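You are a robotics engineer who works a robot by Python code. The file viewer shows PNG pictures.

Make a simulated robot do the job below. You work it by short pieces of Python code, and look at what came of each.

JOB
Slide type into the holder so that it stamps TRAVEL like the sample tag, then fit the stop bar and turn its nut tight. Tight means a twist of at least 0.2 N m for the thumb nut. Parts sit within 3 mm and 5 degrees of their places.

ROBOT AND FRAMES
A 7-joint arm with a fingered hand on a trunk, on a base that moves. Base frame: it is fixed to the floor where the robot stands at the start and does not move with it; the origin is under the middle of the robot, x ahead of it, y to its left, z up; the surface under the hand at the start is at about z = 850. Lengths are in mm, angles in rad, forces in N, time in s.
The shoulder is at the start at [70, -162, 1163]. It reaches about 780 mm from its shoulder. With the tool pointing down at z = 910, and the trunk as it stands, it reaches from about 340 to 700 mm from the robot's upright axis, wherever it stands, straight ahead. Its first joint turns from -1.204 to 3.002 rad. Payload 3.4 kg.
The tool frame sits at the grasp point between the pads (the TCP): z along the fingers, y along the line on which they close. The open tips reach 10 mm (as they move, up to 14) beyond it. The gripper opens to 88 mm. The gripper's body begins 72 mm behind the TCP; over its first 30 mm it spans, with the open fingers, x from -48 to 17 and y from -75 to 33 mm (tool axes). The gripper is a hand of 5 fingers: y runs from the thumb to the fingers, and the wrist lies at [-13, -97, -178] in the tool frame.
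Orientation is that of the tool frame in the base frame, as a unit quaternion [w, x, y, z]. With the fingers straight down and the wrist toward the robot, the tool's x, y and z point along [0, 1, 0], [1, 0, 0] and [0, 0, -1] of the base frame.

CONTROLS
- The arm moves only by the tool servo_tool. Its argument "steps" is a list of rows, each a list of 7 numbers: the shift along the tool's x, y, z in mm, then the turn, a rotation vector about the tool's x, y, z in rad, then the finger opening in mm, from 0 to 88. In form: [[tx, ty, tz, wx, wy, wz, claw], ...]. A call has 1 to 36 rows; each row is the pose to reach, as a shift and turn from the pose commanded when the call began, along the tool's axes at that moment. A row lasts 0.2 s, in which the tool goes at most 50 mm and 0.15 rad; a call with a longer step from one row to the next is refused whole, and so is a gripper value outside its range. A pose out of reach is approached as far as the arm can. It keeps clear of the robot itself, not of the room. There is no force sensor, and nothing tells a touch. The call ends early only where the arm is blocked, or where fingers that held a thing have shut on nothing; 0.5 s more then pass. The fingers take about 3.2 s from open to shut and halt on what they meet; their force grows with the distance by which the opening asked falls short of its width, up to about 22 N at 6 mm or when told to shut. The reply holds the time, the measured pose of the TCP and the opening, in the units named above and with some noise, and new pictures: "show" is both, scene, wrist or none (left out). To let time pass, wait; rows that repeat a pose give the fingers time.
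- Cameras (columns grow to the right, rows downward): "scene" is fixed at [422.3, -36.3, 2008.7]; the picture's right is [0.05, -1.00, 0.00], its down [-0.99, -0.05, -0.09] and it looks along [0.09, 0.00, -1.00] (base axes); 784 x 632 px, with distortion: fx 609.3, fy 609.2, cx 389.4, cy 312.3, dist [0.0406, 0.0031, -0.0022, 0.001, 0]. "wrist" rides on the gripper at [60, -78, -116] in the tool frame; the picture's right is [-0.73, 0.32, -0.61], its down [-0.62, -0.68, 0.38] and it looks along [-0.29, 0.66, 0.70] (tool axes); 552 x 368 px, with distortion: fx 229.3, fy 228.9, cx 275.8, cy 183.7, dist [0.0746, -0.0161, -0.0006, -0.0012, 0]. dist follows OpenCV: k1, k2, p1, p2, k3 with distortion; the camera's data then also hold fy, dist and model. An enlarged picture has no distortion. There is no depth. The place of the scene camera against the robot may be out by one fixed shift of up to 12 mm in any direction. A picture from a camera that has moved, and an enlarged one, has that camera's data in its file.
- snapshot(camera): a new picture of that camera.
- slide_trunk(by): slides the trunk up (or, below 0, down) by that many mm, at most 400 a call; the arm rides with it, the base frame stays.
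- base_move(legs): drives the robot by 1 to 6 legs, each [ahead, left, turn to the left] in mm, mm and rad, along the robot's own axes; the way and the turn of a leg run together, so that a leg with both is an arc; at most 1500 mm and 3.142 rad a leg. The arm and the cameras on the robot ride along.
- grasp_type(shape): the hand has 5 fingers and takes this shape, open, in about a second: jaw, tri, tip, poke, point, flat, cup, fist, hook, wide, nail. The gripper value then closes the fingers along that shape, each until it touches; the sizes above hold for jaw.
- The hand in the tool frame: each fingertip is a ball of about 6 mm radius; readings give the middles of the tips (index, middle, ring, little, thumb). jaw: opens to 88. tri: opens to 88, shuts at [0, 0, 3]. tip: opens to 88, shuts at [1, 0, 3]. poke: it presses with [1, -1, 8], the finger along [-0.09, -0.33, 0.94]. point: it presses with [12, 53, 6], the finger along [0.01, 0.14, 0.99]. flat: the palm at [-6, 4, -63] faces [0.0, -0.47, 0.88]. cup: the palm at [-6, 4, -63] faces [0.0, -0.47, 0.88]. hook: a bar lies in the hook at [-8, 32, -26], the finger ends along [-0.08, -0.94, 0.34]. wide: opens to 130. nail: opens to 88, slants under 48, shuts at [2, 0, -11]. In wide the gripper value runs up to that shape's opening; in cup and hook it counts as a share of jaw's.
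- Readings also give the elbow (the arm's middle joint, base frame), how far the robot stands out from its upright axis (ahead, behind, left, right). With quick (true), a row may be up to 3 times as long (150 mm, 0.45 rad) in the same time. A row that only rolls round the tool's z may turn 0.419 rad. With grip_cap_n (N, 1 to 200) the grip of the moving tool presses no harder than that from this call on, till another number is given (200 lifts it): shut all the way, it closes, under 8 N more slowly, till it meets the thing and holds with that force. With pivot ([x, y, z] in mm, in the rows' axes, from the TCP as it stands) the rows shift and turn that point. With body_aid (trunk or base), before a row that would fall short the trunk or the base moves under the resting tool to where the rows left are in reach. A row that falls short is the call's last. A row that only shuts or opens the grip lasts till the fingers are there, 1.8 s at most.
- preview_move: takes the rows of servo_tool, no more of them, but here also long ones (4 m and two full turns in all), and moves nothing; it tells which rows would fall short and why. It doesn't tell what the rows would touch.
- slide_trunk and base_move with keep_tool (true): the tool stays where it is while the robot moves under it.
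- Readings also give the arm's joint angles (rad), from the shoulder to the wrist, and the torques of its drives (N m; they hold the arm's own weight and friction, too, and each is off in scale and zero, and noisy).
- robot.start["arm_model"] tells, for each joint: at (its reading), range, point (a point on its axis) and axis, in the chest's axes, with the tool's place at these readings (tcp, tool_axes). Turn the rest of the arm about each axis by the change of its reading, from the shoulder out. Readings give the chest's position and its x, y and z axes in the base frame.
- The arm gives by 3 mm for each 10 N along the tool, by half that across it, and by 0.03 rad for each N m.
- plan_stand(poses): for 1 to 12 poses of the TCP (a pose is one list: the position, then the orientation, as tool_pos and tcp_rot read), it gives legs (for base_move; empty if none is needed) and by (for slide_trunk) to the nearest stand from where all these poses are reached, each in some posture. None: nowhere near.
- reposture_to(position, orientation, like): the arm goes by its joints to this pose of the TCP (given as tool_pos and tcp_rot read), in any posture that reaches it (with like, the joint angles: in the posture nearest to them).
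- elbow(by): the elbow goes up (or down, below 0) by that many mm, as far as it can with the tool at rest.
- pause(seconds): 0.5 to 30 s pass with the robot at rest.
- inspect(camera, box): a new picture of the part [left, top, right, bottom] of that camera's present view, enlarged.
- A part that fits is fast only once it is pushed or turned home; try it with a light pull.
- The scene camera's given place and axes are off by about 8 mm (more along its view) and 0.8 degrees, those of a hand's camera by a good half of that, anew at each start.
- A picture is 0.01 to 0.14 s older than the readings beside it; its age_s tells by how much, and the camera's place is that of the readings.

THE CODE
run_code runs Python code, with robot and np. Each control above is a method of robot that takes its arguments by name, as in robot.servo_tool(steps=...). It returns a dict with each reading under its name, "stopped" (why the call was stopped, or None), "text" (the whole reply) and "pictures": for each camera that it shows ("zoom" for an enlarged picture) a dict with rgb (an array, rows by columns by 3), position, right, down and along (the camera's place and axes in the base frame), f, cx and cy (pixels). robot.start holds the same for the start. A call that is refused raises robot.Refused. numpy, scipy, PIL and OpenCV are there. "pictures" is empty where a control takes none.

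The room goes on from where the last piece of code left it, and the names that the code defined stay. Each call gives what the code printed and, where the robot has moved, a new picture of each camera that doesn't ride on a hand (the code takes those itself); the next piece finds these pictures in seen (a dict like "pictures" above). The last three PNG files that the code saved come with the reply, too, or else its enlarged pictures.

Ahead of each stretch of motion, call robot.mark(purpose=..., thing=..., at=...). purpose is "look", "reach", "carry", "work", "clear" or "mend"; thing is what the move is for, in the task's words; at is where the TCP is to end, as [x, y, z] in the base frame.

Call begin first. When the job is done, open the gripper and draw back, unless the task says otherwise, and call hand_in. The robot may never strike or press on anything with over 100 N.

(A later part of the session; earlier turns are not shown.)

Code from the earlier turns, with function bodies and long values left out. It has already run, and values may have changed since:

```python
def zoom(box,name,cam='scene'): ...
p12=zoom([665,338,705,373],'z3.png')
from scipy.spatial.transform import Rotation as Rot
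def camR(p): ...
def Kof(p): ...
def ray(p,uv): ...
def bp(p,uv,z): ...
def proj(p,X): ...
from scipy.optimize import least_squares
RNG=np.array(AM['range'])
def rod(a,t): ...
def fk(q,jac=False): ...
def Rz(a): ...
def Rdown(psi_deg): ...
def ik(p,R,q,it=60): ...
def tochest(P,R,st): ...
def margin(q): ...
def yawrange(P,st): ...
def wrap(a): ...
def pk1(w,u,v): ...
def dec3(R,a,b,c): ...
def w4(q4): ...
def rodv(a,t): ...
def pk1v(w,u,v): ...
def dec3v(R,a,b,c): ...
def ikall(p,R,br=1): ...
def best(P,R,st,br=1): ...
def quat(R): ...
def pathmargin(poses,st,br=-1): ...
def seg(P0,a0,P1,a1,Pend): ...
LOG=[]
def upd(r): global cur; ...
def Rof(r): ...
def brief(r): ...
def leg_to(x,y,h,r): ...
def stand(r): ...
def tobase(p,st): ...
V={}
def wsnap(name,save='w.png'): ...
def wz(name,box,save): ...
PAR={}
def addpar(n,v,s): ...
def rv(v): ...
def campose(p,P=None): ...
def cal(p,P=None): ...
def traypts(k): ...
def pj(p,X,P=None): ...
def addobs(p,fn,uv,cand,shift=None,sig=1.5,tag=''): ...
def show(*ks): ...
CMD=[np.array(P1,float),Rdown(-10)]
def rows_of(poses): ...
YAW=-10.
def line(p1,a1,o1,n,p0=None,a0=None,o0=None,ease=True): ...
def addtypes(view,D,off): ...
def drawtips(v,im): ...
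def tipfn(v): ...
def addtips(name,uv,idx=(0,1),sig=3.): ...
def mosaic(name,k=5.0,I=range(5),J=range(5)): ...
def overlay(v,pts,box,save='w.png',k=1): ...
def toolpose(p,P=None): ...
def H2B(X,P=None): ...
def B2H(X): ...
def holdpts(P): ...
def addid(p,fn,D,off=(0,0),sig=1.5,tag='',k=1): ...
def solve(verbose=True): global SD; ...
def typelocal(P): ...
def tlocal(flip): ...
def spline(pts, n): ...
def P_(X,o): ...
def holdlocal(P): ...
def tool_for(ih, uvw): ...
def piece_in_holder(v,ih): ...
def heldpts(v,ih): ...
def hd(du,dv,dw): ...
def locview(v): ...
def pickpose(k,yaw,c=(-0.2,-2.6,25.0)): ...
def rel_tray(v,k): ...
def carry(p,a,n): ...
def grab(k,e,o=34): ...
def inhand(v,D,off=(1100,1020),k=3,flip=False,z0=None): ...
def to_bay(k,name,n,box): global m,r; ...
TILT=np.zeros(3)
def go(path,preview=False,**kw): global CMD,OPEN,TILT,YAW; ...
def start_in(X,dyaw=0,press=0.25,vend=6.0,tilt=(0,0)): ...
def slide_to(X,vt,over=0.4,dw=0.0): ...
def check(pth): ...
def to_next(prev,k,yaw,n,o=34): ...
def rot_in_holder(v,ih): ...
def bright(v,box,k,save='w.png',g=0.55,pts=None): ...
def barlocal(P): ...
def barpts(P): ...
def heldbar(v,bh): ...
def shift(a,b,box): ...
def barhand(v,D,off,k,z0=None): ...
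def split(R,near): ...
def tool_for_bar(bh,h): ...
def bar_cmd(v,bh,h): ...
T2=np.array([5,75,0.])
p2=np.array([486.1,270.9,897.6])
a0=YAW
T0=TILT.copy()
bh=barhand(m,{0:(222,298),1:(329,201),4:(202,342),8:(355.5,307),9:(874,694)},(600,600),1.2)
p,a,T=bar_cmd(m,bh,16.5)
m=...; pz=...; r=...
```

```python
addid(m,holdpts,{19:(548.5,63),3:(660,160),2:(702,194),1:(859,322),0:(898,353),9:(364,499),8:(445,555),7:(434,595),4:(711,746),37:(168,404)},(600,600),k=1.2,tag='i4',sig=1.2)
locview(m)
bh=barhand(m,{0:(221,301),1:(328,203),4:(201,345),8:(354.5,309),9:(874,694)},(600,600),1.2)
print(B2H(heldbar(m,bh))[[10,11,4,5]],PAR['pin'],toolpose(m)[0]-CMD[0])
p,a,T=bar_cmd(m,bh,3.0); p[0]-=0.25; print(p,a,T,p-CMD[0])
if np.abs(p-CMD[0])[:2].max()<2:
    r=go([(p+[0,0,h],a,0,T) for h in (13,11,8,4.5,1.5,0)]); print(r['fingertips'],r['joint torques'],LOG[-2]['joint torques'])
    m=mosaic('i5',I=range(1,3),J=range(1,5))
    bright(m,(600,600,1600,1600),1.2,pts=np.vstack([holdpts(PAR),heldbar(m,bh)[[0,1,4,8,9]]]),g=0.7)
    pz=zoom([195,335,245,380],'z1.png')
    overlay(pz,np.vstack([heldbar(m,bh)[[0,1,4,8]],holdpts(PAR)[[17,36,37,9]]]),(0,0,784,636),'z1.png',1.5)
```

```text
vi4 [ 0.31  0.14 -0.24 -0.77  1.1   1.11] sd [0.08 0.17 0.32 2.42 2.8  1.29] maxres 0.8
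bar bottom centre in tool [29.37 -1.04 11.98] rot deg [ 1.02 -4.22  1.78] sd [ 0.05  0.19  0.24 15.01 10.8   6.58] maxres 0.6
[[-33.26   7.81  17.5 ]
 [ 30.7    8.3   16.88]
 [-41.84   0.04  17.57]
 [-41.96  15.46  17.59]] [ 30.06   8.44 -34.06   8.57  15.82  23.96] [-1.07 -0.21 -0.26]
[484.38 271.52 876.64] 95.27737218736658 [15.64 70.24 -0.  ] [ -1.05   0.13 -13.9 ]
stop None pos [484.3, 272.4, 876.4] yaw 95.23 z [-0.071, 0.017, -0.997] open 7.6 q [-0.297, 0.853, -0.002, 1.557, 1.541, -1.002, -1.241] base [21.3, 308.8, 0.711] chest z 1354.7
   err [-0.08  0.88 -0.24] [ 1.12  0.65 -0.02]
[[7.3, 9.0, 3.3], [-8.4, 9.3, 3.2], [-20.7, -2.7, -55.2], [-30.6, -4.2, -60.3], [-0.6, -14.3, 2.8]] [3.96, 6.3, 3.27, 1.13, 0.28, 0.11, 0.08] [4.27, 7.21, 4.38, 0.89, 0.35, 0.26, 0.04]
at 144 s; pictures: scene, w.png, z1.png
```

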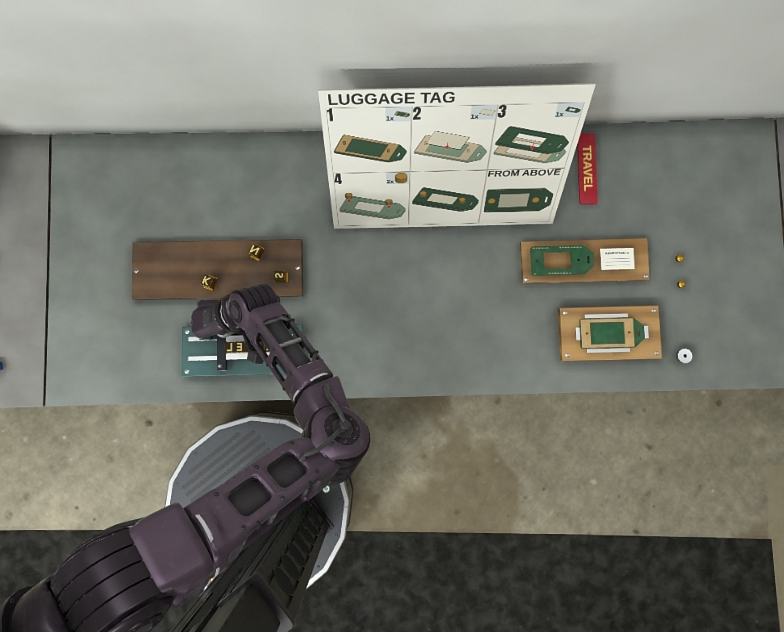

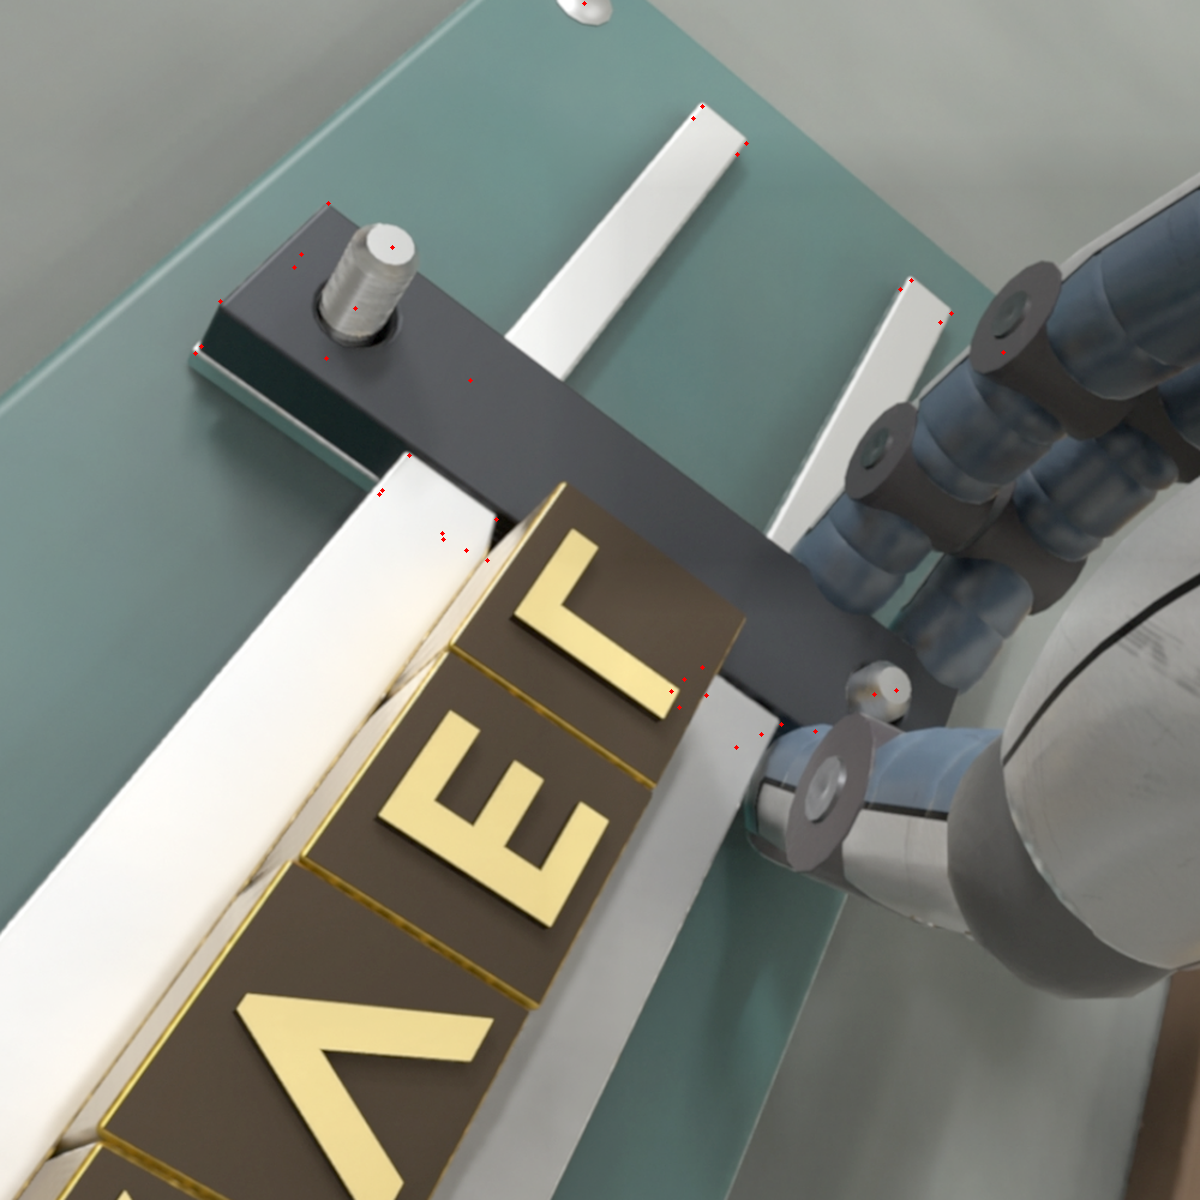

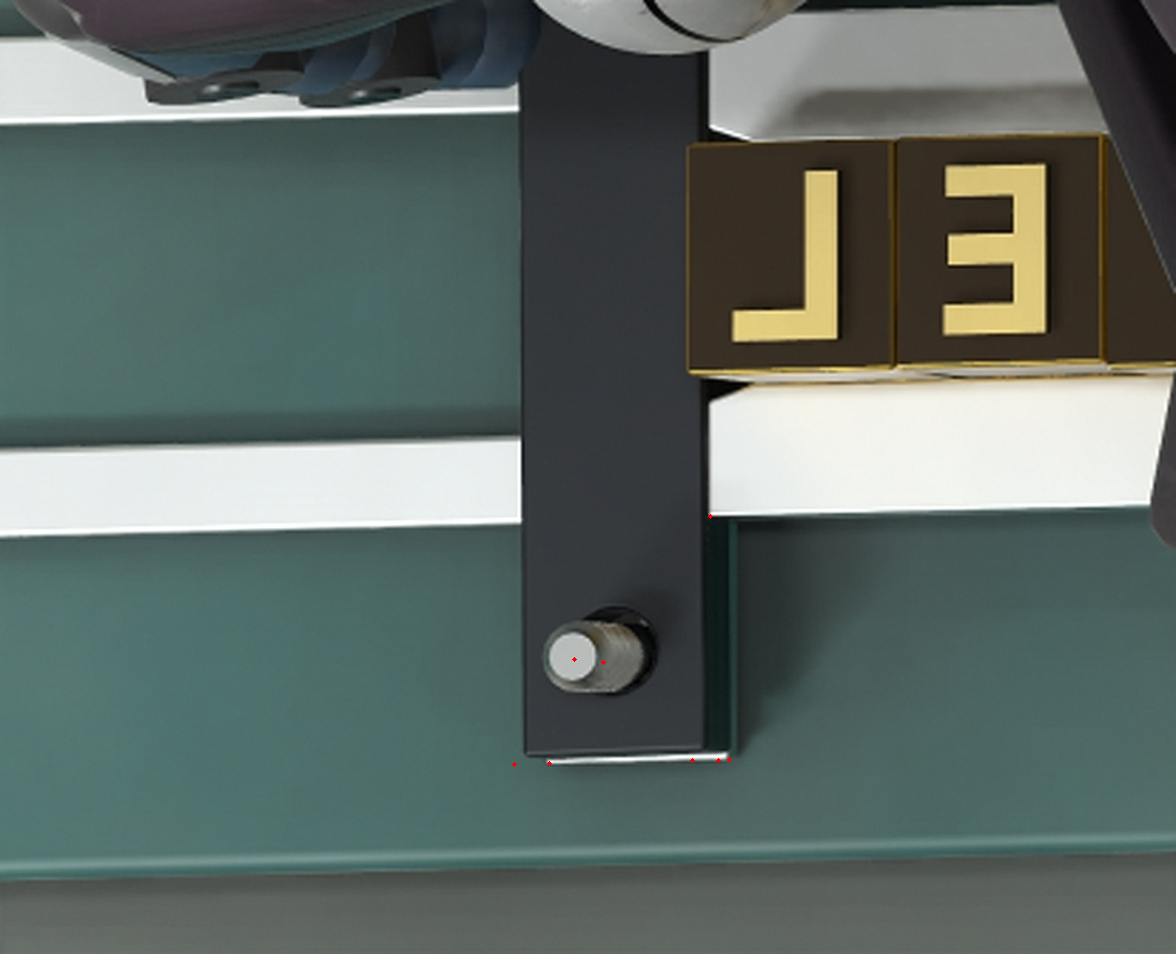

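```python
solve(verbose=False); show('sc','hold','pin')
NC=[(352,214),(410,210),(464,235),(501,285),(508,344),(485,398),(437,432),(378,436),(324,411),(288,361),(281,302),(303,249)]
Xn=bp(cal(p12),NC,859.3); nut=Xn.mean(0); print(nut,np.linalg.norm(Xn-nut,axis=1),np.degrees(np.arctan2(*(Xn-nut).T[1::-1]))%30)
for zt in (858,859,860,861):
    t=bp(cal(p12),[(281,302),(288,361),(303,249)],zt); t[:,2]=850; print(zt,pj(p12,t).ravel())
ps=H2B([*PAR['pin'][2:4],0])
def bb(P,a,s): return max(best(P,Rdown(a),s,1)[0],best(P,Rdown(a),s,-1)[0])
res=[]
for h in (0.0,0.35,0.711):
  for y in (-60,0,50,100):
    for tr in (140,190):
        s=(45,y,h,tr)
        res.append((s,np.array([bb(nut,a,s) for a in(-90,-60,-30,0,30)]),np.array([bb(ps+[0,0,25],a,s) for a in(-90,-60,-30,0,30,60,90,120,150,180,210,240)])))
for x in res: print(*x)
```

```text
sc [  1.67  -1.44  -0.52  -5.93  -6.58 -14.9 ] +- [2.31 2.38 1.27 2.07 1.97 1.05]
hold [456.15 259.31   3.63 863.64] +- [0.14 0.14 0.06 0.4 ]
pin [ 30.06   8.45 -34.05   8.57  15.82  23.95] +- [0.07 0.07 0.07 0.07 0.25 0.23]
[ 473.81 -595.42  859.3 ] [13.6  13.56 13.58 13.62 13.59 13.59 13.58 13.54 13.59 13.55 13.53 13.59] [21.11 21.61 22.04 21.38 21.68 21.65 21.35 21.36 21.84 21.45 21.62 22.19]
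858 [249.26 303.83 256.19 362.42 271.12 251.19]
859 [245.29 304.06 252.21 362.6  267.14 251.46]
860 [241.32 304.28 248.24 362.78 263.15 251.74]
861 [237.35 304.51 244.26 362.96 259.17 252.01]
(45, -60, 0.0, 140) [ 0.46  0.72  0.94  0.67 -2.  ] [-2.   -2.   -2.   -2.   -0.12 -0.01 -0.08 -2.   -2.   -2.   -2.   -2.  ]
(45, -60, 0.0, 190) [ 0.57  0.77  0.71  0.32 -2.  ] [-2.   -2.   -2.   -2.   -0.22 -0.1  -2.   -2.   -2.   -2.   -2.   -2.  ]
(45, 0, 0.0, 140) [ 0.51  0.69  0.56 -2.   -2.  ] [-2.   -2.   -0.33 -0.05  0.13  0.22  0.2   0.01 -2.   -2.   -2.   -2.  ]
(45, 0, 0.0, 190) [-2.    0.34 -2.   -2.   -2.  ] [-2.   -2.   -2.   -0.09  0.1   0.18  0.13 -2.   -2.   -2.   -2.   -2.  ]
(45, 50, 0.0, 140) [-2 -2 -2 -2 -2] [-2.   -2.   -0.15  0.02  0.25  0.39  0.38  0.25 -2.   -2.   -2.   -2.  ]
(45, 50, 0.0, 190) [-2 -2 -2 -2 -2] [-2.   -2.   -0.13  0.06  0.28  0.36  0.33  0.15 -2.   -2.   -2.   -2.  ]
(45, 100, 0.0, 140) [-2 -2 -2 -2 -2] [-0.29 -0.18 -0.06  0.08  0.31  0.54  0.54  0.43  0.2  -2.   -2.   -2.  ]
(45, 100, 0.0, 190) [-2 -2 -2 -2 -2] [-2.   -0.17 -0.05  0.11  0.35  0.53  0.5   0.36 -2.   -2.   -2.   -2.  ]
(45, -60, 0.35, 140) [ 0.61  0.83  0.67  0.65 -2.  ] [-2.   -2.   -2.    0.04  0.25  0.42  0.43  0.31 -2.   -2.   -2.   -2.  ]
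(45, -60, 0.35, 190) [ 0.72  0.83  0.72  0.27 -2.  ] [-2.   -2.   -2.    0.04  0.25  0.37  0.37  0.15 -2.   -2.   -2.   -2.  ]
(45, 0, 0.35, 140) [ 0.61  0.71  0.53 -2.   -2.  ] [-2.   -0.16 -0.01  0.12  0.32  0.56  0.64  0.55  0.33 -2.   -2.   -2.  ]
(45, 0, 0.35, 190) [ 0.18  0.39 -2.   -2.   -2.  ] [-2.   -2.   -0.02  0.14  0.34  0.57  0.59  0.48 -2.   -2.   -2.   -2.  ]
(45, 50, 0.35, 140) [-2 -2 -2 -2 -2] [-0.1  -0.02  0.07  0.15  0.27  0.56  0.69  0.71  0.5   0.15 -2.   -2.  ]
(45, 50, 0.35, 190) [-2 -2 -2 -2 -2] [-2.   -0.03  0.07  0.16  0.31  0.63  0.75  0.66  0.43 -2.   -2.   -2.  ]
(45, 100, 0.35, 140) [-2 -2 -2 -2 -2] [0.04 0.08 0.1  0.11 0.23 0.42 0.56 0.75 0.52 0.26 0.06 0.01]
(45, 100, 0.35, 190) [-2 -2 -2 -2 -2] [ 0.01  0.06  0.09  0.12  0.27  0.58  0.72  0.77  0.52  0.23 -0.   -0.05]
(45, -60, 0.711, 140) [ 0.32  0.52  0.56  0.23 -2.  ] [-2.   -0.04  0.1   0.17  0.28  0.54  0.78  0.82  0.52 -2.   -2.   -2.  ]
(45, -60, 0.711, 190) [ 0.5   0.67  0.45 -2.   -2.  ] [-2.   -2.    0.12  0.21  0.33  0.61  0.85  0.78  0.42 -2.   -2.   -2.  ]
(45, 0, 0.711, 140) [ 0.37  0.45 -2.   -2.   -2.  ] [-0.02  0.06  0.09  0.13  0.21  0.47  0.57  0.78  0.6   0.3   0.05 -0.06]
(45, 0, 0.711, 190) [-2 -2 -2 -2 -2] [-0.05  0.06  0.12  0.14  0.26  0.57  0.74  0.86  0.6   0.26 -2.   -2.  ]
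(45, 50, 0.711, 140) [-2 -2 -2 -2 -2] [0.07 0.09 0.09 0.08 0.16 0.33 0.44 0.63 0.63 0.37 0.18 0.09]
(45, 50, 0.711, 190) [-2 -2 -2 -2 -2] [0.08 0.1  0.1  0.1  0.2  0.49 0.6  0.8  0.64 0.37 0.16 0.07]
(45, 100, 0.711, 140) [-2 -2 -2 -2 -2] [0.1  0.09 0.06 0.03 0.1  0.21 0.33 0.52 0.64 0.4  0.23 0.15]
(45, 100, 0.711, 190) [-2 -2 -2 -2 -2] [0.12 0.1  0.07 0.05 0.18 0.38 0.49 0.68 0.65 0.43 0.24 0.16]
at 144 s; pictures: none, as the robot has not moved
```

```python
def sweep(P,s,a0,a1,step=12,thr=0.12):
    prevQ=None; last=None
    for a in np.arange(a0,a1-1,-step):
        Q=np.vstack([ikall(*tochest(P,Rdown(a),s),b) for b in(1,-1)])
        if np.isnan(Q).all(): return last
        M=np.minimum(Q-RNG[:,0],RNG[:,1]-Q); M[:,3]-=0.2; mm=M.min(1)
        if prevQ is None: val=mm
        else: val=np.minimum(mm,np.where(np.abs(Q[:,None]-prevQ[None]).max(2)<0.7,val[None],-1).max(1))
        if val.max()<thr: return last
        prevQ=Q; last=int(a)
    return last
for h in (0.5,0.711,1.0):
  for y in (100,170,240,310):
    print(h,y,[(tr,[sweep(ps+[0,0,33],(30,y,h,tr),a0,-160) for a0 in (180,210,270)]) for tr in (190,240,280)])
```

```text
0.5 100 [(190, [12, None, None]), (240, [0, None, None]), (280, [None, None, None])]
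0.5 170 [(190, [24, 18, None]), (240, [12, 6, 6]), (280, [-12, -6, -6])]
0.5 240 [(190, [12, 18, 18]), (240, [0, -6, -6]), (280, [-12, -6, -6])]
0.5 310 [(190, [0, -6, None]), (240, [-12, -18, -18]), (280, [-24, -18, -18])]
0.711 100 [(190, [24, 30, None]), (240, [12, 18, 18]), (280, [-12, None, 270])]
0.711 170 [(190, [24, 18, 18]), (240, [12, 6, 6]), (280, [0, -6, -6])]
0.711 240 [(190, [12, 6, 6]), (240, [0, -6, -6]), (280, [-12, -18, -18])]
0.711 310 [(190, [24, 18, 18]), (240, [-24, -18, -18]), (280, [-24, -30, -30])]
1.0 100 [(190, [24, 30, 30]), (240, [12, 18, 18]), (280, [0, 6, 6])]
1.0 170 [(190, [12, 18, 18]), (240, [0, 6, 6]), (280, [-12, -6, -6])]
1.0 240 [(190, [36, 42, 42]), (240, [-12, -18, -18]), (280, [-24, -18, -18])]
1.0 310 [(190, [24, 30, 30]), (240, [-36, -30, -30]), (280, [-36, -42, -42])]
at 144 s; pictures: none, as the robot has not moved
```

```python
c0=CMD[0].copy(); T=TILT.copy()
robot.mark(purpose='clear',thing='stop bar',at=[float(c0[0]),float(c0[1]),935])
r=go([(c0+[0,0,0.3],YAW,24,T),(c0+[0.5,0,8],YAW,24,T),(c0+[1,0,24],YAW,30,T*.7),(c0+[1,0,44],YAW,42,T*.3),(c0+[1,0,58],YAW,42,T*0)])
def drive(x,y,h):
    global CMD,YAW
    b0=cur['robot x, y, heading']
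    r=upd(robot.base_move(legs=[leg_to(x,y,h,cur)])); b1=r['robot x, y, heading']; dR=Rz(b1[2]-b0[2])
    CMD=[dR@(CMD[0]-[b0[0],b0[1],0])+[b1[0],b1[1],0],dR@CMD[1]]; YAW+=np.degrees(b1[2]-b0[2])
    brief(r); print('   err',np.array(r['tool_pos'])-CMD[0],Rot.from_matrix(Rof(r)@CMD[1].T).as_rotvec()*1e3); return r
robot.mark(purpose='reach',thing='thumb nut',at=[float(nut[0]),float(nut[1]),860])
if not r['stopped']: r=drive(45,-55,0.35)
a=-23.4
pth=P_(spline([(nut[0],nut[1]+25,930,a+3),(nut[0],nut[1],882,a)],16),42)
if not r['stopped'] and check(pth+[(nut,a,42)]):
    r=go(pth)
    m=mosaic('j1',I=range(1,4),J=range(1,5))
    overlay(m,Xn,(950,850,1600,1500),k=1.6)
    pz=zoom([195,315,305,385],'z1.png')
```

```text
stop None pos [485.2, 272.8, 934.5] yaw 95.39 z [0.0, -0.002, -1.0] open 41.0 q [-0.443, 0.962, 0.126, 1.812, 1.489, -0.972, -1.049] base [21.3, 308.9, 0.711] chest z 1354.6
   err [-0.18  1.28 -0.14] [-2.   -0.09  1.92]
stop None pos [462.5, -255.1, 934.8] yaw 74.37 z [-0.004, -0.001, -1.0] open 41.0 q [-0.44, 0.962, 0.122, 1.81, 1.489, -0.974, -1.047] base [45.5, -52.4, 0.343] chest z 1355.8
   err [-2.56 -0.87  0.16] [-1.43  4.24  3.13]
17 rows; max step 25.4 0.13
every row is in reach
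stop None pos [471.4, -597.2, 880.3] yaw -23.00 z [-0.004, 0.007, -1.0] open 41.0 q [-0.513, 0.798, 0.613, 1.061, 1.1, -0.585, -0.152] base [45.6, -52.4, 0.343] chest z 1355.7
   err [-2.41 -1.78 -1.7 ] [6.69 4.39 6.96]
at 153 s; pictures: scene, w.png, z1.png
```

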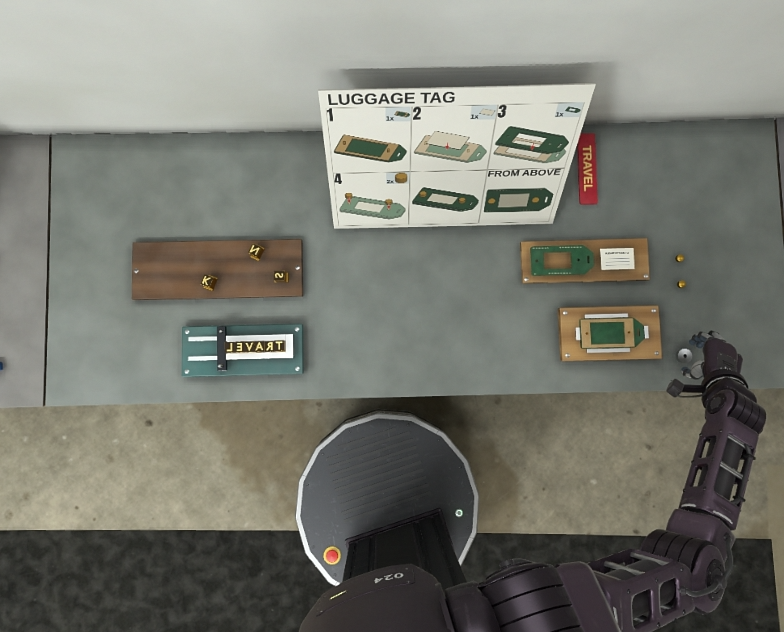

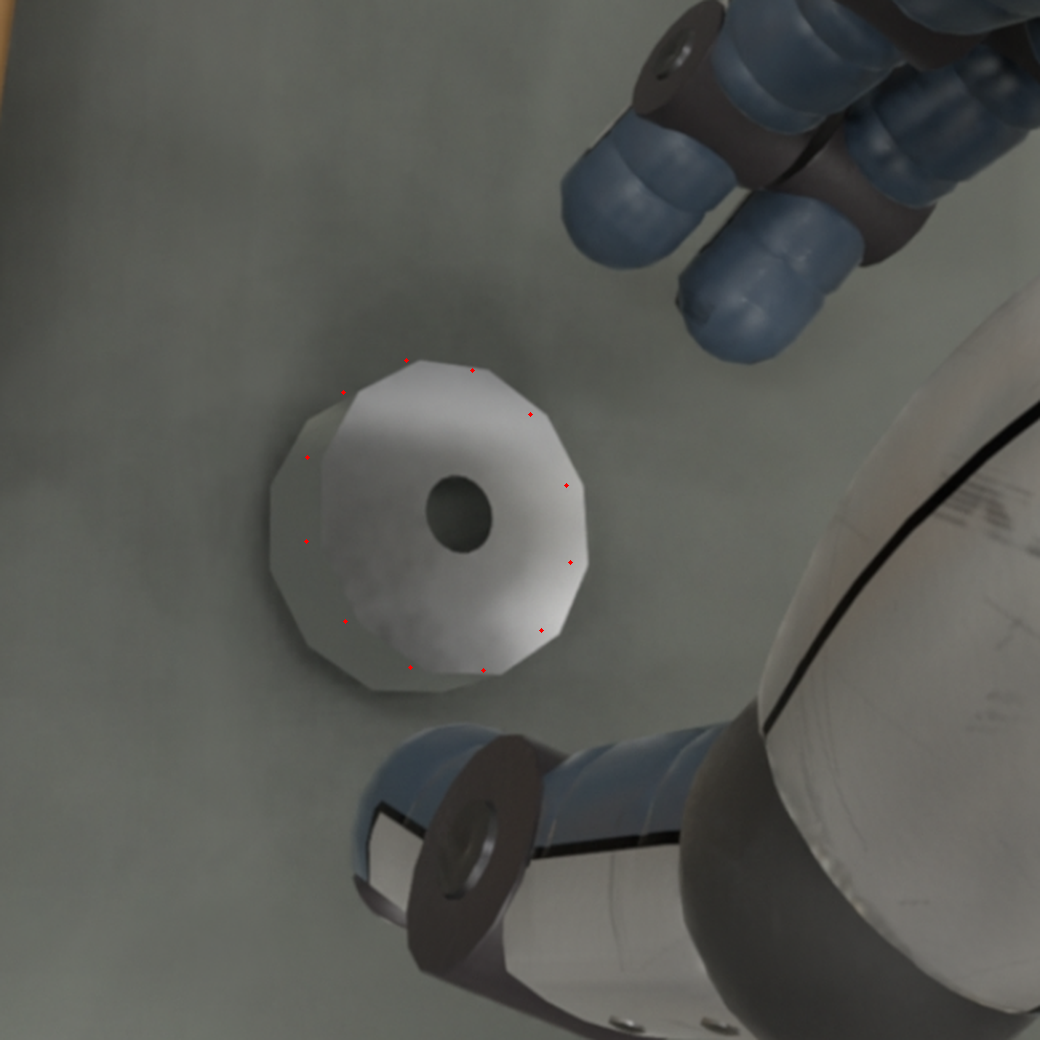

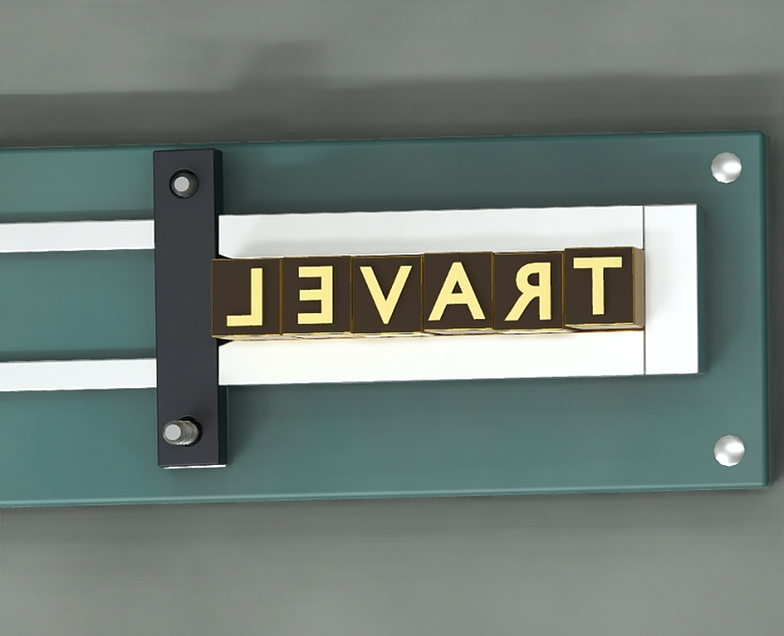

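```python
NR,NH=13.58,9.2
ANG=np.radians(15+30*np.arange(12))
def nutlocal(): return np.vstack([np.c_[NR*np.cos(ANG),NR*np.sin(ANG),[0]*12],np.c_[NR*np.cos(ANG),NR*np.sin(ANG),[NH]*12],[[0,0,0],[0,0,NH]]])
def nuthand(v,top,bot,hole,off,k,z0=None,zs=.7,ts=60):
    # origin: middle of the nut's top face, in the tool frame
    cv=lambda a:(np.array(a,float).reshape(-1,2)+.5)/k-.5+off
    top,bot,hole=cv(top),cv(bot),cv(hole); pt,Rt=toolpose(v); L=nutlocal()
    RR=lambda x:rv([x[3],x[4],0])@Rz(x[5])
    def f(x):
        uv=pj(v,pt+(L@RR(x).T+x[:3])@Rt.T); out=[]
        for o,c in((top,uv[:12]),(bot,uv[12:24]),(hole,uv[24:25])):
            if len(o): out.append((c[np.linalg.norm(o[:,None]-c[None],axis=2).argmin(1)]-o).ravel())
        return np.r_[np.concatenate(out),x[3:5]/ts,0 if z0 is None else (x[2]-z0)/zs]
    zz=z0 if z0 is not None else 2
    c=(bp(cal(v),hole[0] if len(hole) else top.mean(0),pt[2]-zz)-pt)@Rt
    s=min((least_squares(f,np.r_[c,0,0,a],x_scale='jac') for a in(-.17,0,.17)),key=lambda s:s.cost)
    print('nut top in tool',s.x[:3],'tilt deg',np.degrees(s.x[3:5]/1e3),'turn',np.degrees(s.x[5]).round(1),'sd',np.sqrt(np.diag(np.linalg.inv(s.jac.T@s.jac))),'maxres',np.abs(s.fun).max().round(1))
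    return s.x[:3],RR(s.x)
def heldnut(v,nh):
    pt,Rt=toolpose(v); return pt+(nutlocal()@nh[1].T+nh[0])@Rt.T
nh=nuthand(m,[(358,391),(420,360),(487,369),(547,414),(583,486),(588,563),(560,633),(501,674)],[(306,421),(270,486),(269,567),(307,645),(373,691),(444,692)],[(459.5,514)],(950,850),1.6,ts=8)
print(heldnut(m,nh)[24:],toolpose(m)[0])
d=nh[0]-[-0.2,-0.3,-0.2]; print(d)
if np.abs(d[:2]).max()<4 and 18<d[2]<23.5:
    g=CMD[0]+CMD[1]@d
    r=go([(g+[0,0,15],YAW,42),(g+[0,0,6],YAW,38),(g+[0,0,1],YAW,38),(g,YAW,38),(g,YAW,0)],grip_cap_n=10); print(r['fingertips'],r['joint torques'],LOG[-2]['joint torques'])
    m=mosaic('j2',I=range(1,4),J=range(2,4)); print(toolpose(m)[0])
    overlay(m,None,(1100,950,1550,1400),k=2.4)
```

```text
nut top in tool [ 2.38  1.24 18.31] tilt deg [-0.06 -0.25] turn 0.1 sd [0.15 0.19 0.36 6.45 6.48 0.  ] maxres 1.2
[[ 472.99 -595.39  862.17]
 [ 472.94 -595.37  852.97]] [ 470.99 -597.23  880.48]
[ 2.58  1.54 18.51]
stop None pos [474.5, -593.6, 862.5] yaw -23.00 z [-0.003, 0.005, -1.0] open 18.3 q [-0.443, 0.789, 0.569, 0.974, 1.131, -0.55, -0.23] base [45.6, -52.4, 0.343] chest z 1355.7
   err [-1.75  0.06 -0.99] [5.01 3.29 6.96]
[[6.9, 13.1, 4.4], [-7.3, 13.4, 3.0], [-21.7, -6.1, -50.1], [-29.9, -5.7, -55.5], [0.1, -19.5, 2.4]] [0.64, 9.57, 3.76, 0.5, 0.09, 0.42, 0.07] [0.59, 8.7, 4.07, 0.66, 0.1, 0.58, 0.07]
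[ 473.03 -594.12  862.95]
at 155 s; pictures: scene, w.png
```

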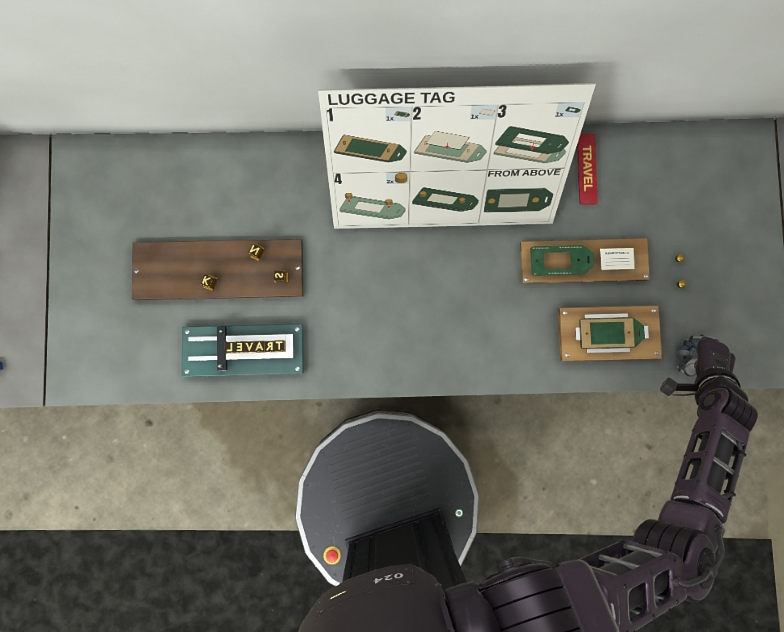

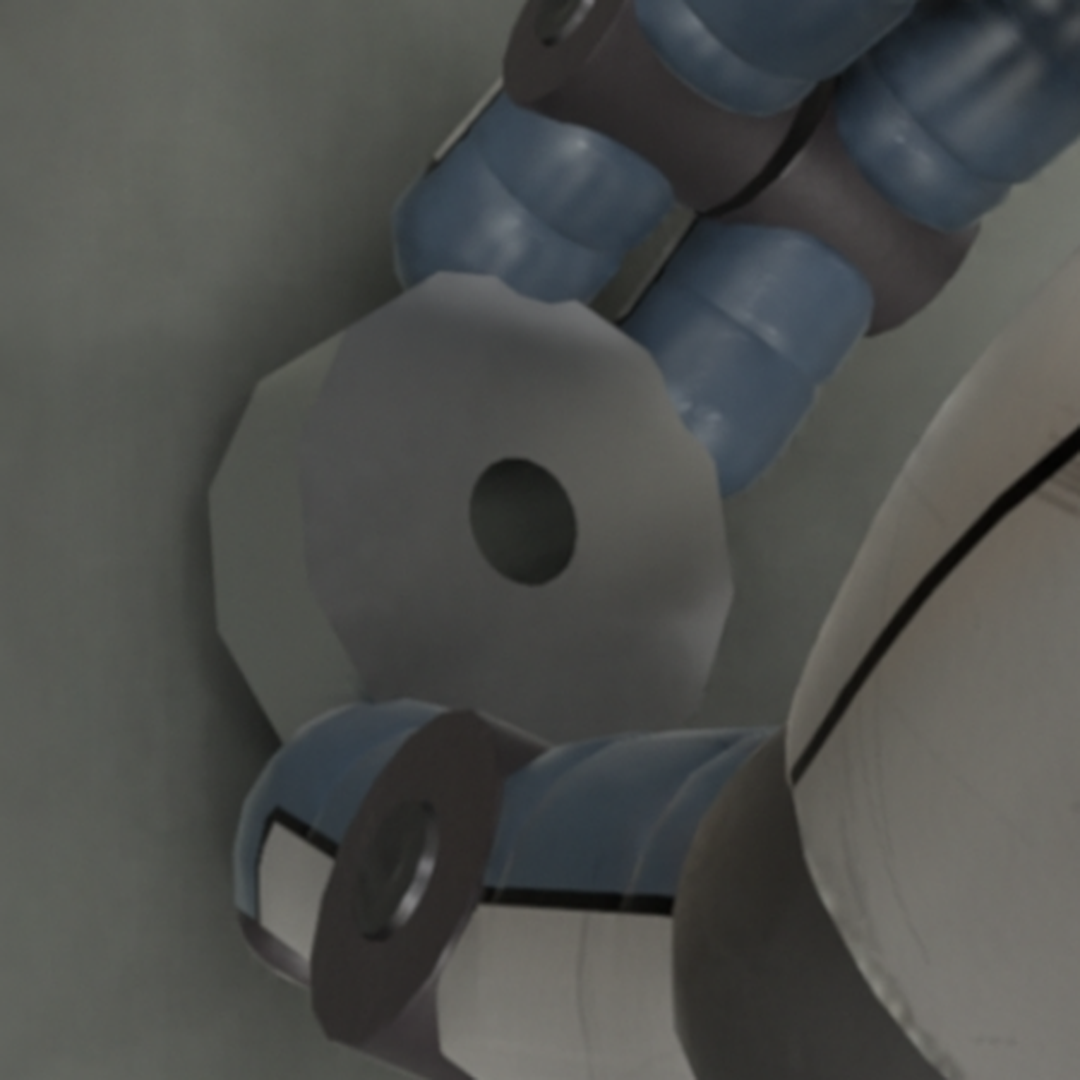

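```python
nh=nuthand(m,[(345,330),(438,271),(650,352),(733,590),(699,710)],[(259,381),(208,493),(218,628)],[(523.5,521)],(1100,950),2.4,ts=15)
print(heldnut(m,nh)[24:])
robot.mark(purpose='carry',thing='thumb nut',at=[float(ps[0]),float(ps[1]),900])
r=upd(robot.slide_trunk(by=65)); brief(r); CMD[0][2]+=65
S2=(30,240,0.711)
def rel(P,a):
    b=cur['robot x, y, heading']; return Rz(b[2]-S2[2])@(np.array(P,float)-[S2[0],S2[1],0])+[b[0],b[1],0],a+np.degrees(b[2]-S2[2])
for a0 in (265,230,200):
    p,a=rel([ps[0],ps[1],928],a0); c0=CMD[0].copy()
    pv=[(c0+(p-c0)*min(1,s*1.8),YAW+(a-YAW)*s,0) for s in np.linspace(0,1,13)[1:]]+[(*rel([ps[0],ps[1],899],x),0) for x in np.linspace(a0,-10,20)]
    print(a0,p,a,go(pv,preview=True))
```

```text
nut top in tool [ 0.56 -2.09 -0.12] tilt deg [-0.25 -1.8 ] turn -2.8 sd [ 0.19  0.25  0.41 10.25  9.5   0.01] maxres 2.1
[[ 471.32 -592.79  863.09]
 [ 471.22 -593.02  853.89]]
stop None pos [473.8, -594.4, 928.5] yaw -23.00 z [-0.003, 0.005, -1.0] open 17.2 q [-0.449, 0.791, 0.565, 0.979, 1.129, -0.546, -0.22] base [45.6, -52.4, 0.343] chest z 1419.2
265 [ 420.25 -169.29  928.  ] 243.91515313918572 would fall short: row 30, 31 (row 30: joint 5 at its end (1 is at the shoulder); short by 1.0 mm and 0.105 rad; another posture of the arm reaches the last pose; with body_aid the robot looks for a place from which the rows are in reach)
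fingertips at the last pose, as now bent (base frame): [[432.0, -171.0, 895.0], [425.0, -183.0, 896.0], [402.0, -186.0, 954.0], [398.0, -195.0, 958.0], [401.0, -161.0, 896.0]]
230 [ 420.25 -169.29  928.  ] 208.91515313918572 would fall short: row 30 (row 30: joint 5 at its end (1 is at the shoulder); short by 1.0 mm and 0.209 rad; another posture of the arm reaches the last pose; with body_aid the robot looks for a place from which the rows are in reach)
fingertips at the last pose, as now bent (base frame): [[432.0, -171.0, 895.0], [425.0, -183.0, 896.0], [402.0, -186.0, 954.0], [398.0, -195.0, 958.0], [401.0, -161.0, 896.0]]
200 [ 420.25 -169.29  928.  ] 178.91515313918572 every row is in reach
fingertips at the last pose, as now bent (base frame): [[432.0, -171.0, 895.0], [425.0, -183.0, 896.0], [402.0, -186.0, 954.0], [398.0, -195.0, 958.0], [401.0, -161.0, 896.0]]
at 157 s; pictures: scene
```

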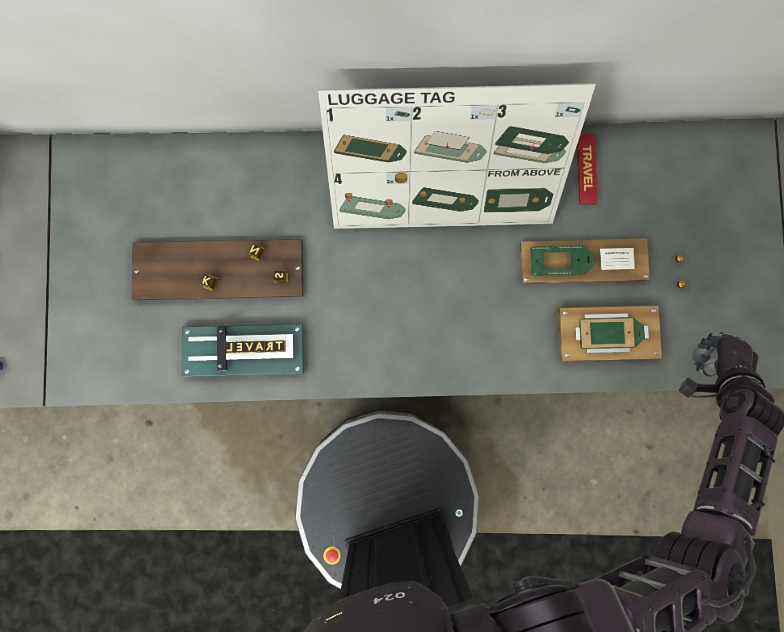

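```python
p,a=rel([ps[0],ps[1],932],205); c0=CMD[0].copy(); d=a-YAW
pth=P_(spline([(*(c0*.25+p*.75+[0,0,6]),YAW+.5*d),(*p,a)],31),0)
if check(pth):
    r=go(pth)
    if not r['stopped']:
        r=drive(*S2)
        m=mosaic('k1',I=range(0,4),J=range(1,5))
        overlay(m,np.vstack([holdpts(PAR),heldnut(m,nh)[:12]]),(500,650,1600,1750))
        overlay(m,heldnut(m,nh)[:12],(1100,950,1550,1400),'w2.png',k=2.4)
```

```text
31 rows; max step 18.8 0.141
every row is in reach
stop None pos [416.6, -169.2, 931.5] yaw -176.11 z [-0.001, 0.001, -1.0] open 18.1 q [0.792, 0.845, -1.518, 1.485, 1.604, -1.401, -2.288] base [45.6, -52.4, 0.343] chest z 1422.1
   err [-3.65  0.09 -0.5 ] [ 1.36  1.46 -0.47]
stop None pos [412.7, 269.2, 932.2] yaw -154.84 z [-0.002, 0.001, -1.0] open 18.0 q [0.792, 0.843, -1.517, 1.485, 1.604, -1.401, -2.286] base [26.3, 239.0, 0.716] chest z 1422.0
   err [-5.08  2.53  0.2 ] [ 1.07  1.69 -2.15]
at 166 s; pictures: scene, w.png, w2.png
```

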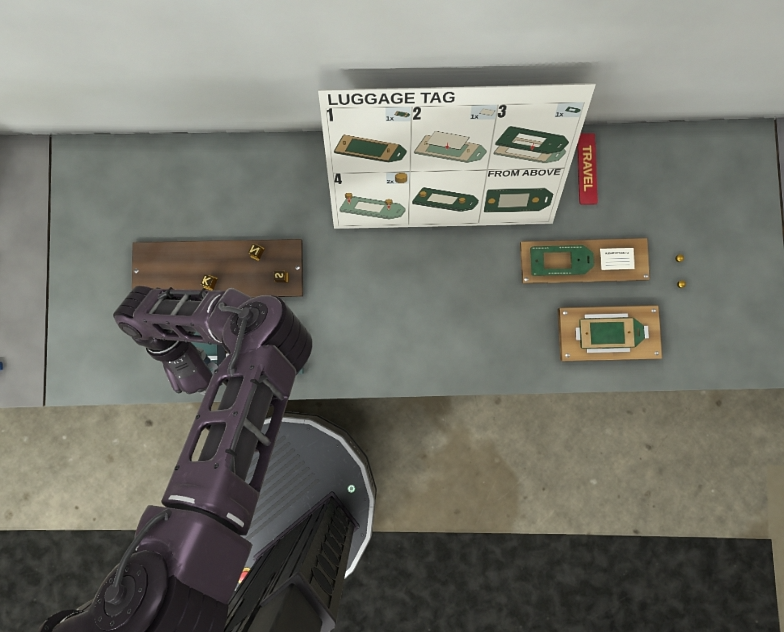

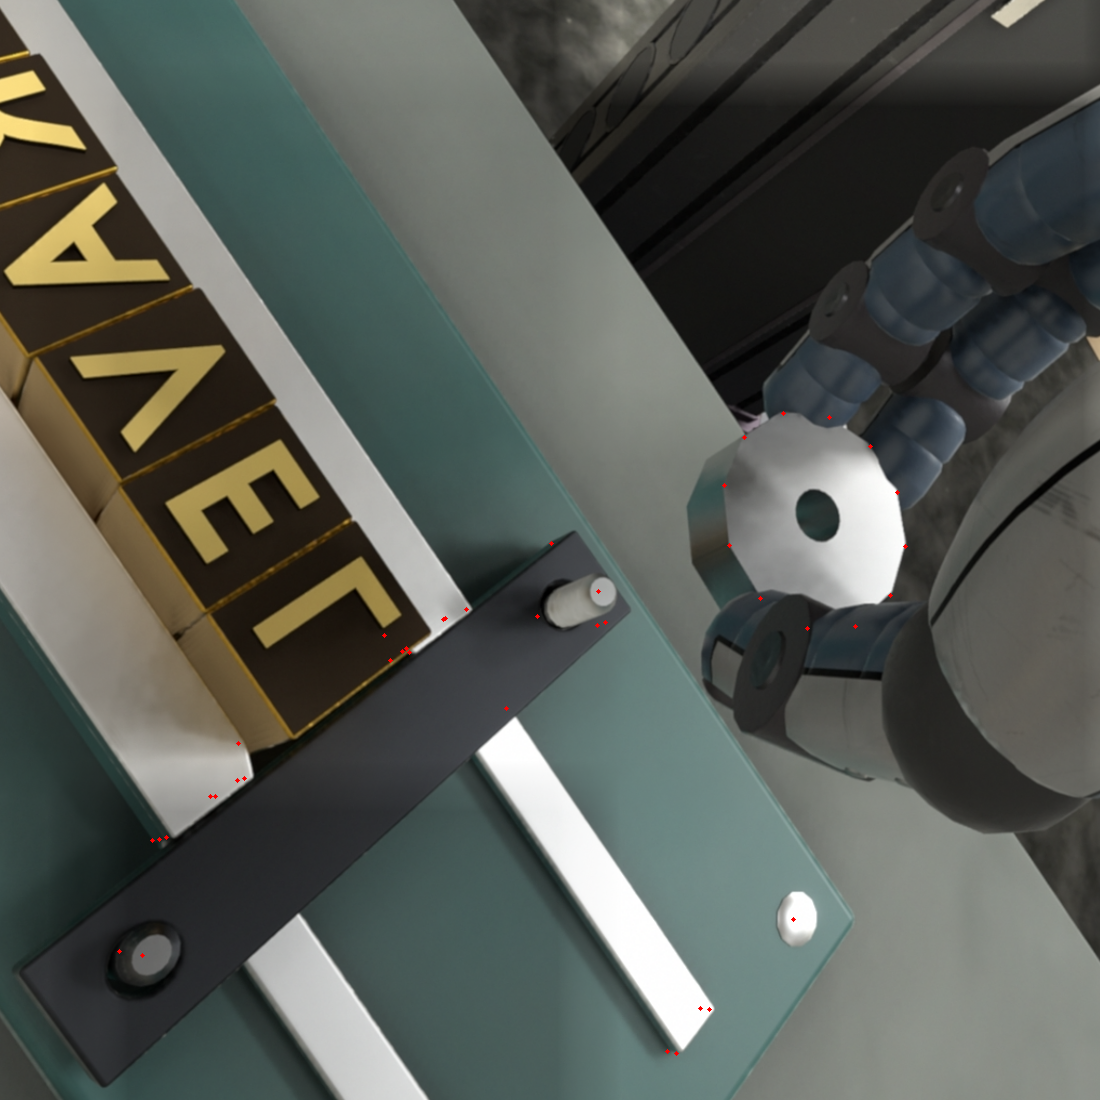

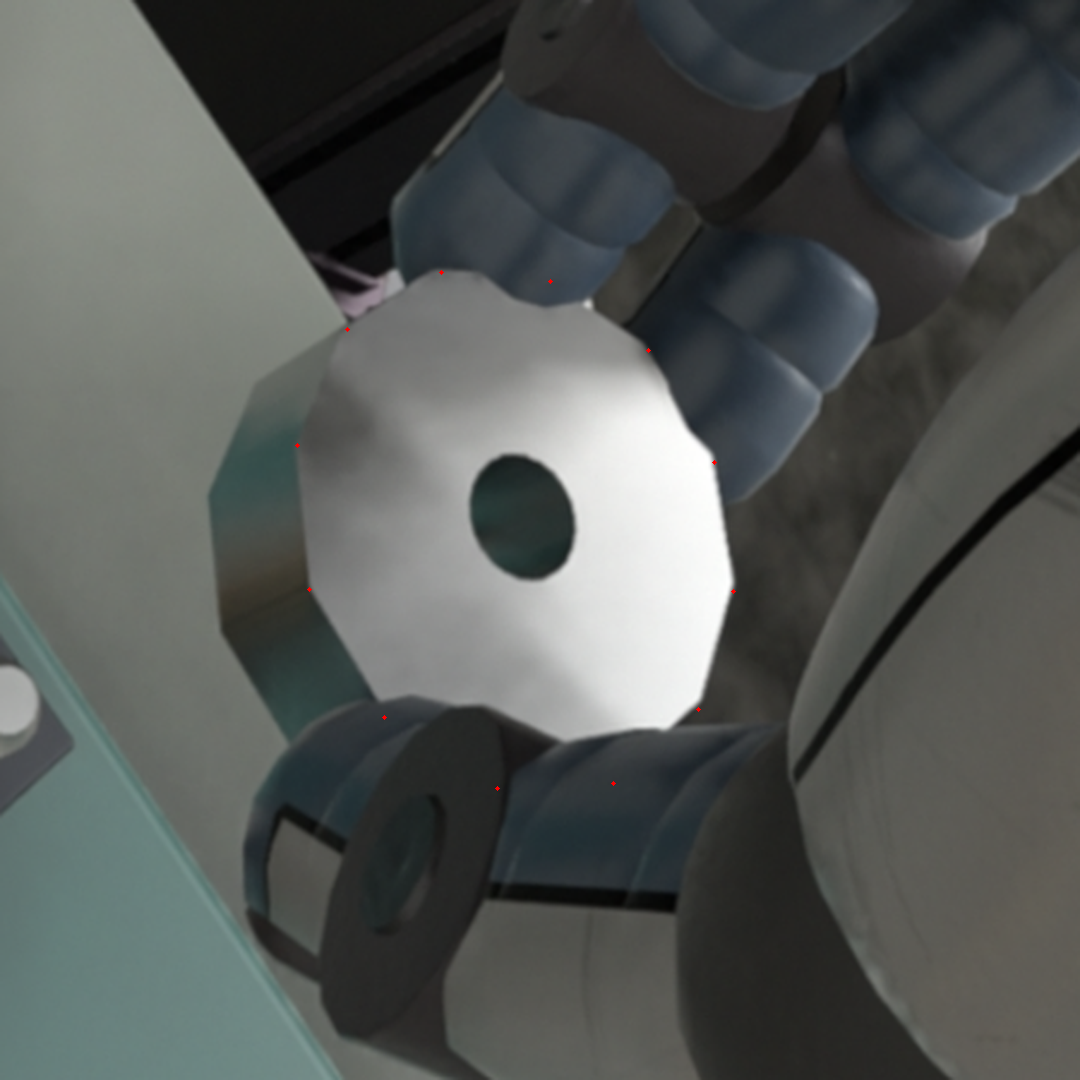

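```python
NR=13.54
for NH in (8.6,9.0,9.4):
    nuthand(V['j1'],[(358,391),(420,360),(487,369),(547,414),(583,486),(588,563),(560,633),(501,674)],[(306,421),(270,486),(269,567),(307,645),(373,691),(444,692)],[(459.5,514)],(950,850),1.6,ts=60)
NH=9.0
addid(m,holdpts,{19:(797,918),3:(714,1008),2:(682,1050),17:(602,591),16:(151.5,954),9:(472,608),4:(174,837),5:(253,776),6:(247,742)},(500,650),tag='k1',sig=1.2)
locview(m)
NT=([(345,329),(438,269),(648,349),(712,458),(734,585),(699,705),(297,446),(309,590)],[(257,382),(208,495),(219,630)],[(523,516.5)],(1100,950),2.4)
nh=nuthand(m,*NT,ts=40)
print(B2H(heldnut(m,nh)[24:]),toolpose(m)[0]-CMD[0])
CMD[0]=CMD[0]+np.array([-4.5,2.0,0])
def nut_cmd(v,nh,h,lev=0.7):
    # command that puts the nut's top at height h on the stud's axis, levelled
    pt,Rt=toolpose(v); n=-(Rt@nh[1])[:,2]; dR=Rot.from_rotvec(lev*np.cross(n,[0,0,1])).as_matrix()
    mid=nh[0]+nh[1][:,2]*11
    pn=CMD[0]+(ps+[0,0,h-11]-dR@Rt@mid)-pt
    a,T=split(dR@CMD[1],YAW); return pn,a,T
p,a,T=nut_cmd(m,nh,24+13+3); print(p,a,T)
pth=[(p+[-3,1,24],a,0,T*.5),(p+[0,0,13],a,0,T),(p+[0,0,4],a,0,T),(p,a,0,T)]
if check(pth):
    r=go(pth)
    m=mosaic('k2',I=range(1,4),J=range(2,5))
    overlay(m,np.vstack([holdpts(PAR),heldnut(m,nh)[:12]]),(650,850,1650,1750),k=1.2)
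    overlay(m,heldnut(m,nh)[:12],(1100,950,1550,1400),'w2.png',k=2.4)
```

```text
nut top in tool [ 2.92  0.53 17.22] tilt deg [ 0.07 -0.27] turn 0.1 sd [ 0.15  0.2   0.37 10.89 11.02  0.01] maxres 1.7
nut top in tool [ 2.66  0.9  17.76] tilt deg [-0.08 -0.56] turn 0.2 sd [ 0.15  0.2   0.37 10.85 11.    0.01] maxres 1.1
nut top in tool [ 2.4   1.26 18.32] tilt deg [-0.36 -0.92] turn 0.3 sd [ 0.15  0.2   0.36 10.81 10.97  0.01] maxres 1.3
vk1 [ 0.77 -0.42  0.12 -0.76 -0.5  -0.39] sd [0.19 0.17 0.32 2.92 3.51 1.26] maxres 1.2
nut top in tool [ 0.82 -2.25 -0.51] tilt deg [-0.01 -2.16] turn -3.3 sd [0.18 0.25 0.41 8.26 7.6  0.  ] maxres 1.1
[[-39.68  11.8   68.73]
 [-39.83  12.11  59.74]] [-4.38  1.69 -0.14]
[419.18 265.69 903.24] 205.28647889756544 [-23.53 -12.58  -0.  ]
4 rows; max step 11.4 0.0
every row is in reach
stop None pos [421.3, 267.2, 904.0] yaw -154.84 z [0.006, -0.02, -1.0] open 18.0 q [0.845, 0.775, -1.669, 1.339, 1.665, -1.314, -2.358] base [26.3, 239.1, 0.716] chest z 1422.2
   err [2.12 1.51 0.76] [ 3.15  6.54 -2.21]
at 167 s; pictures: scene, w.png, w2.png
```

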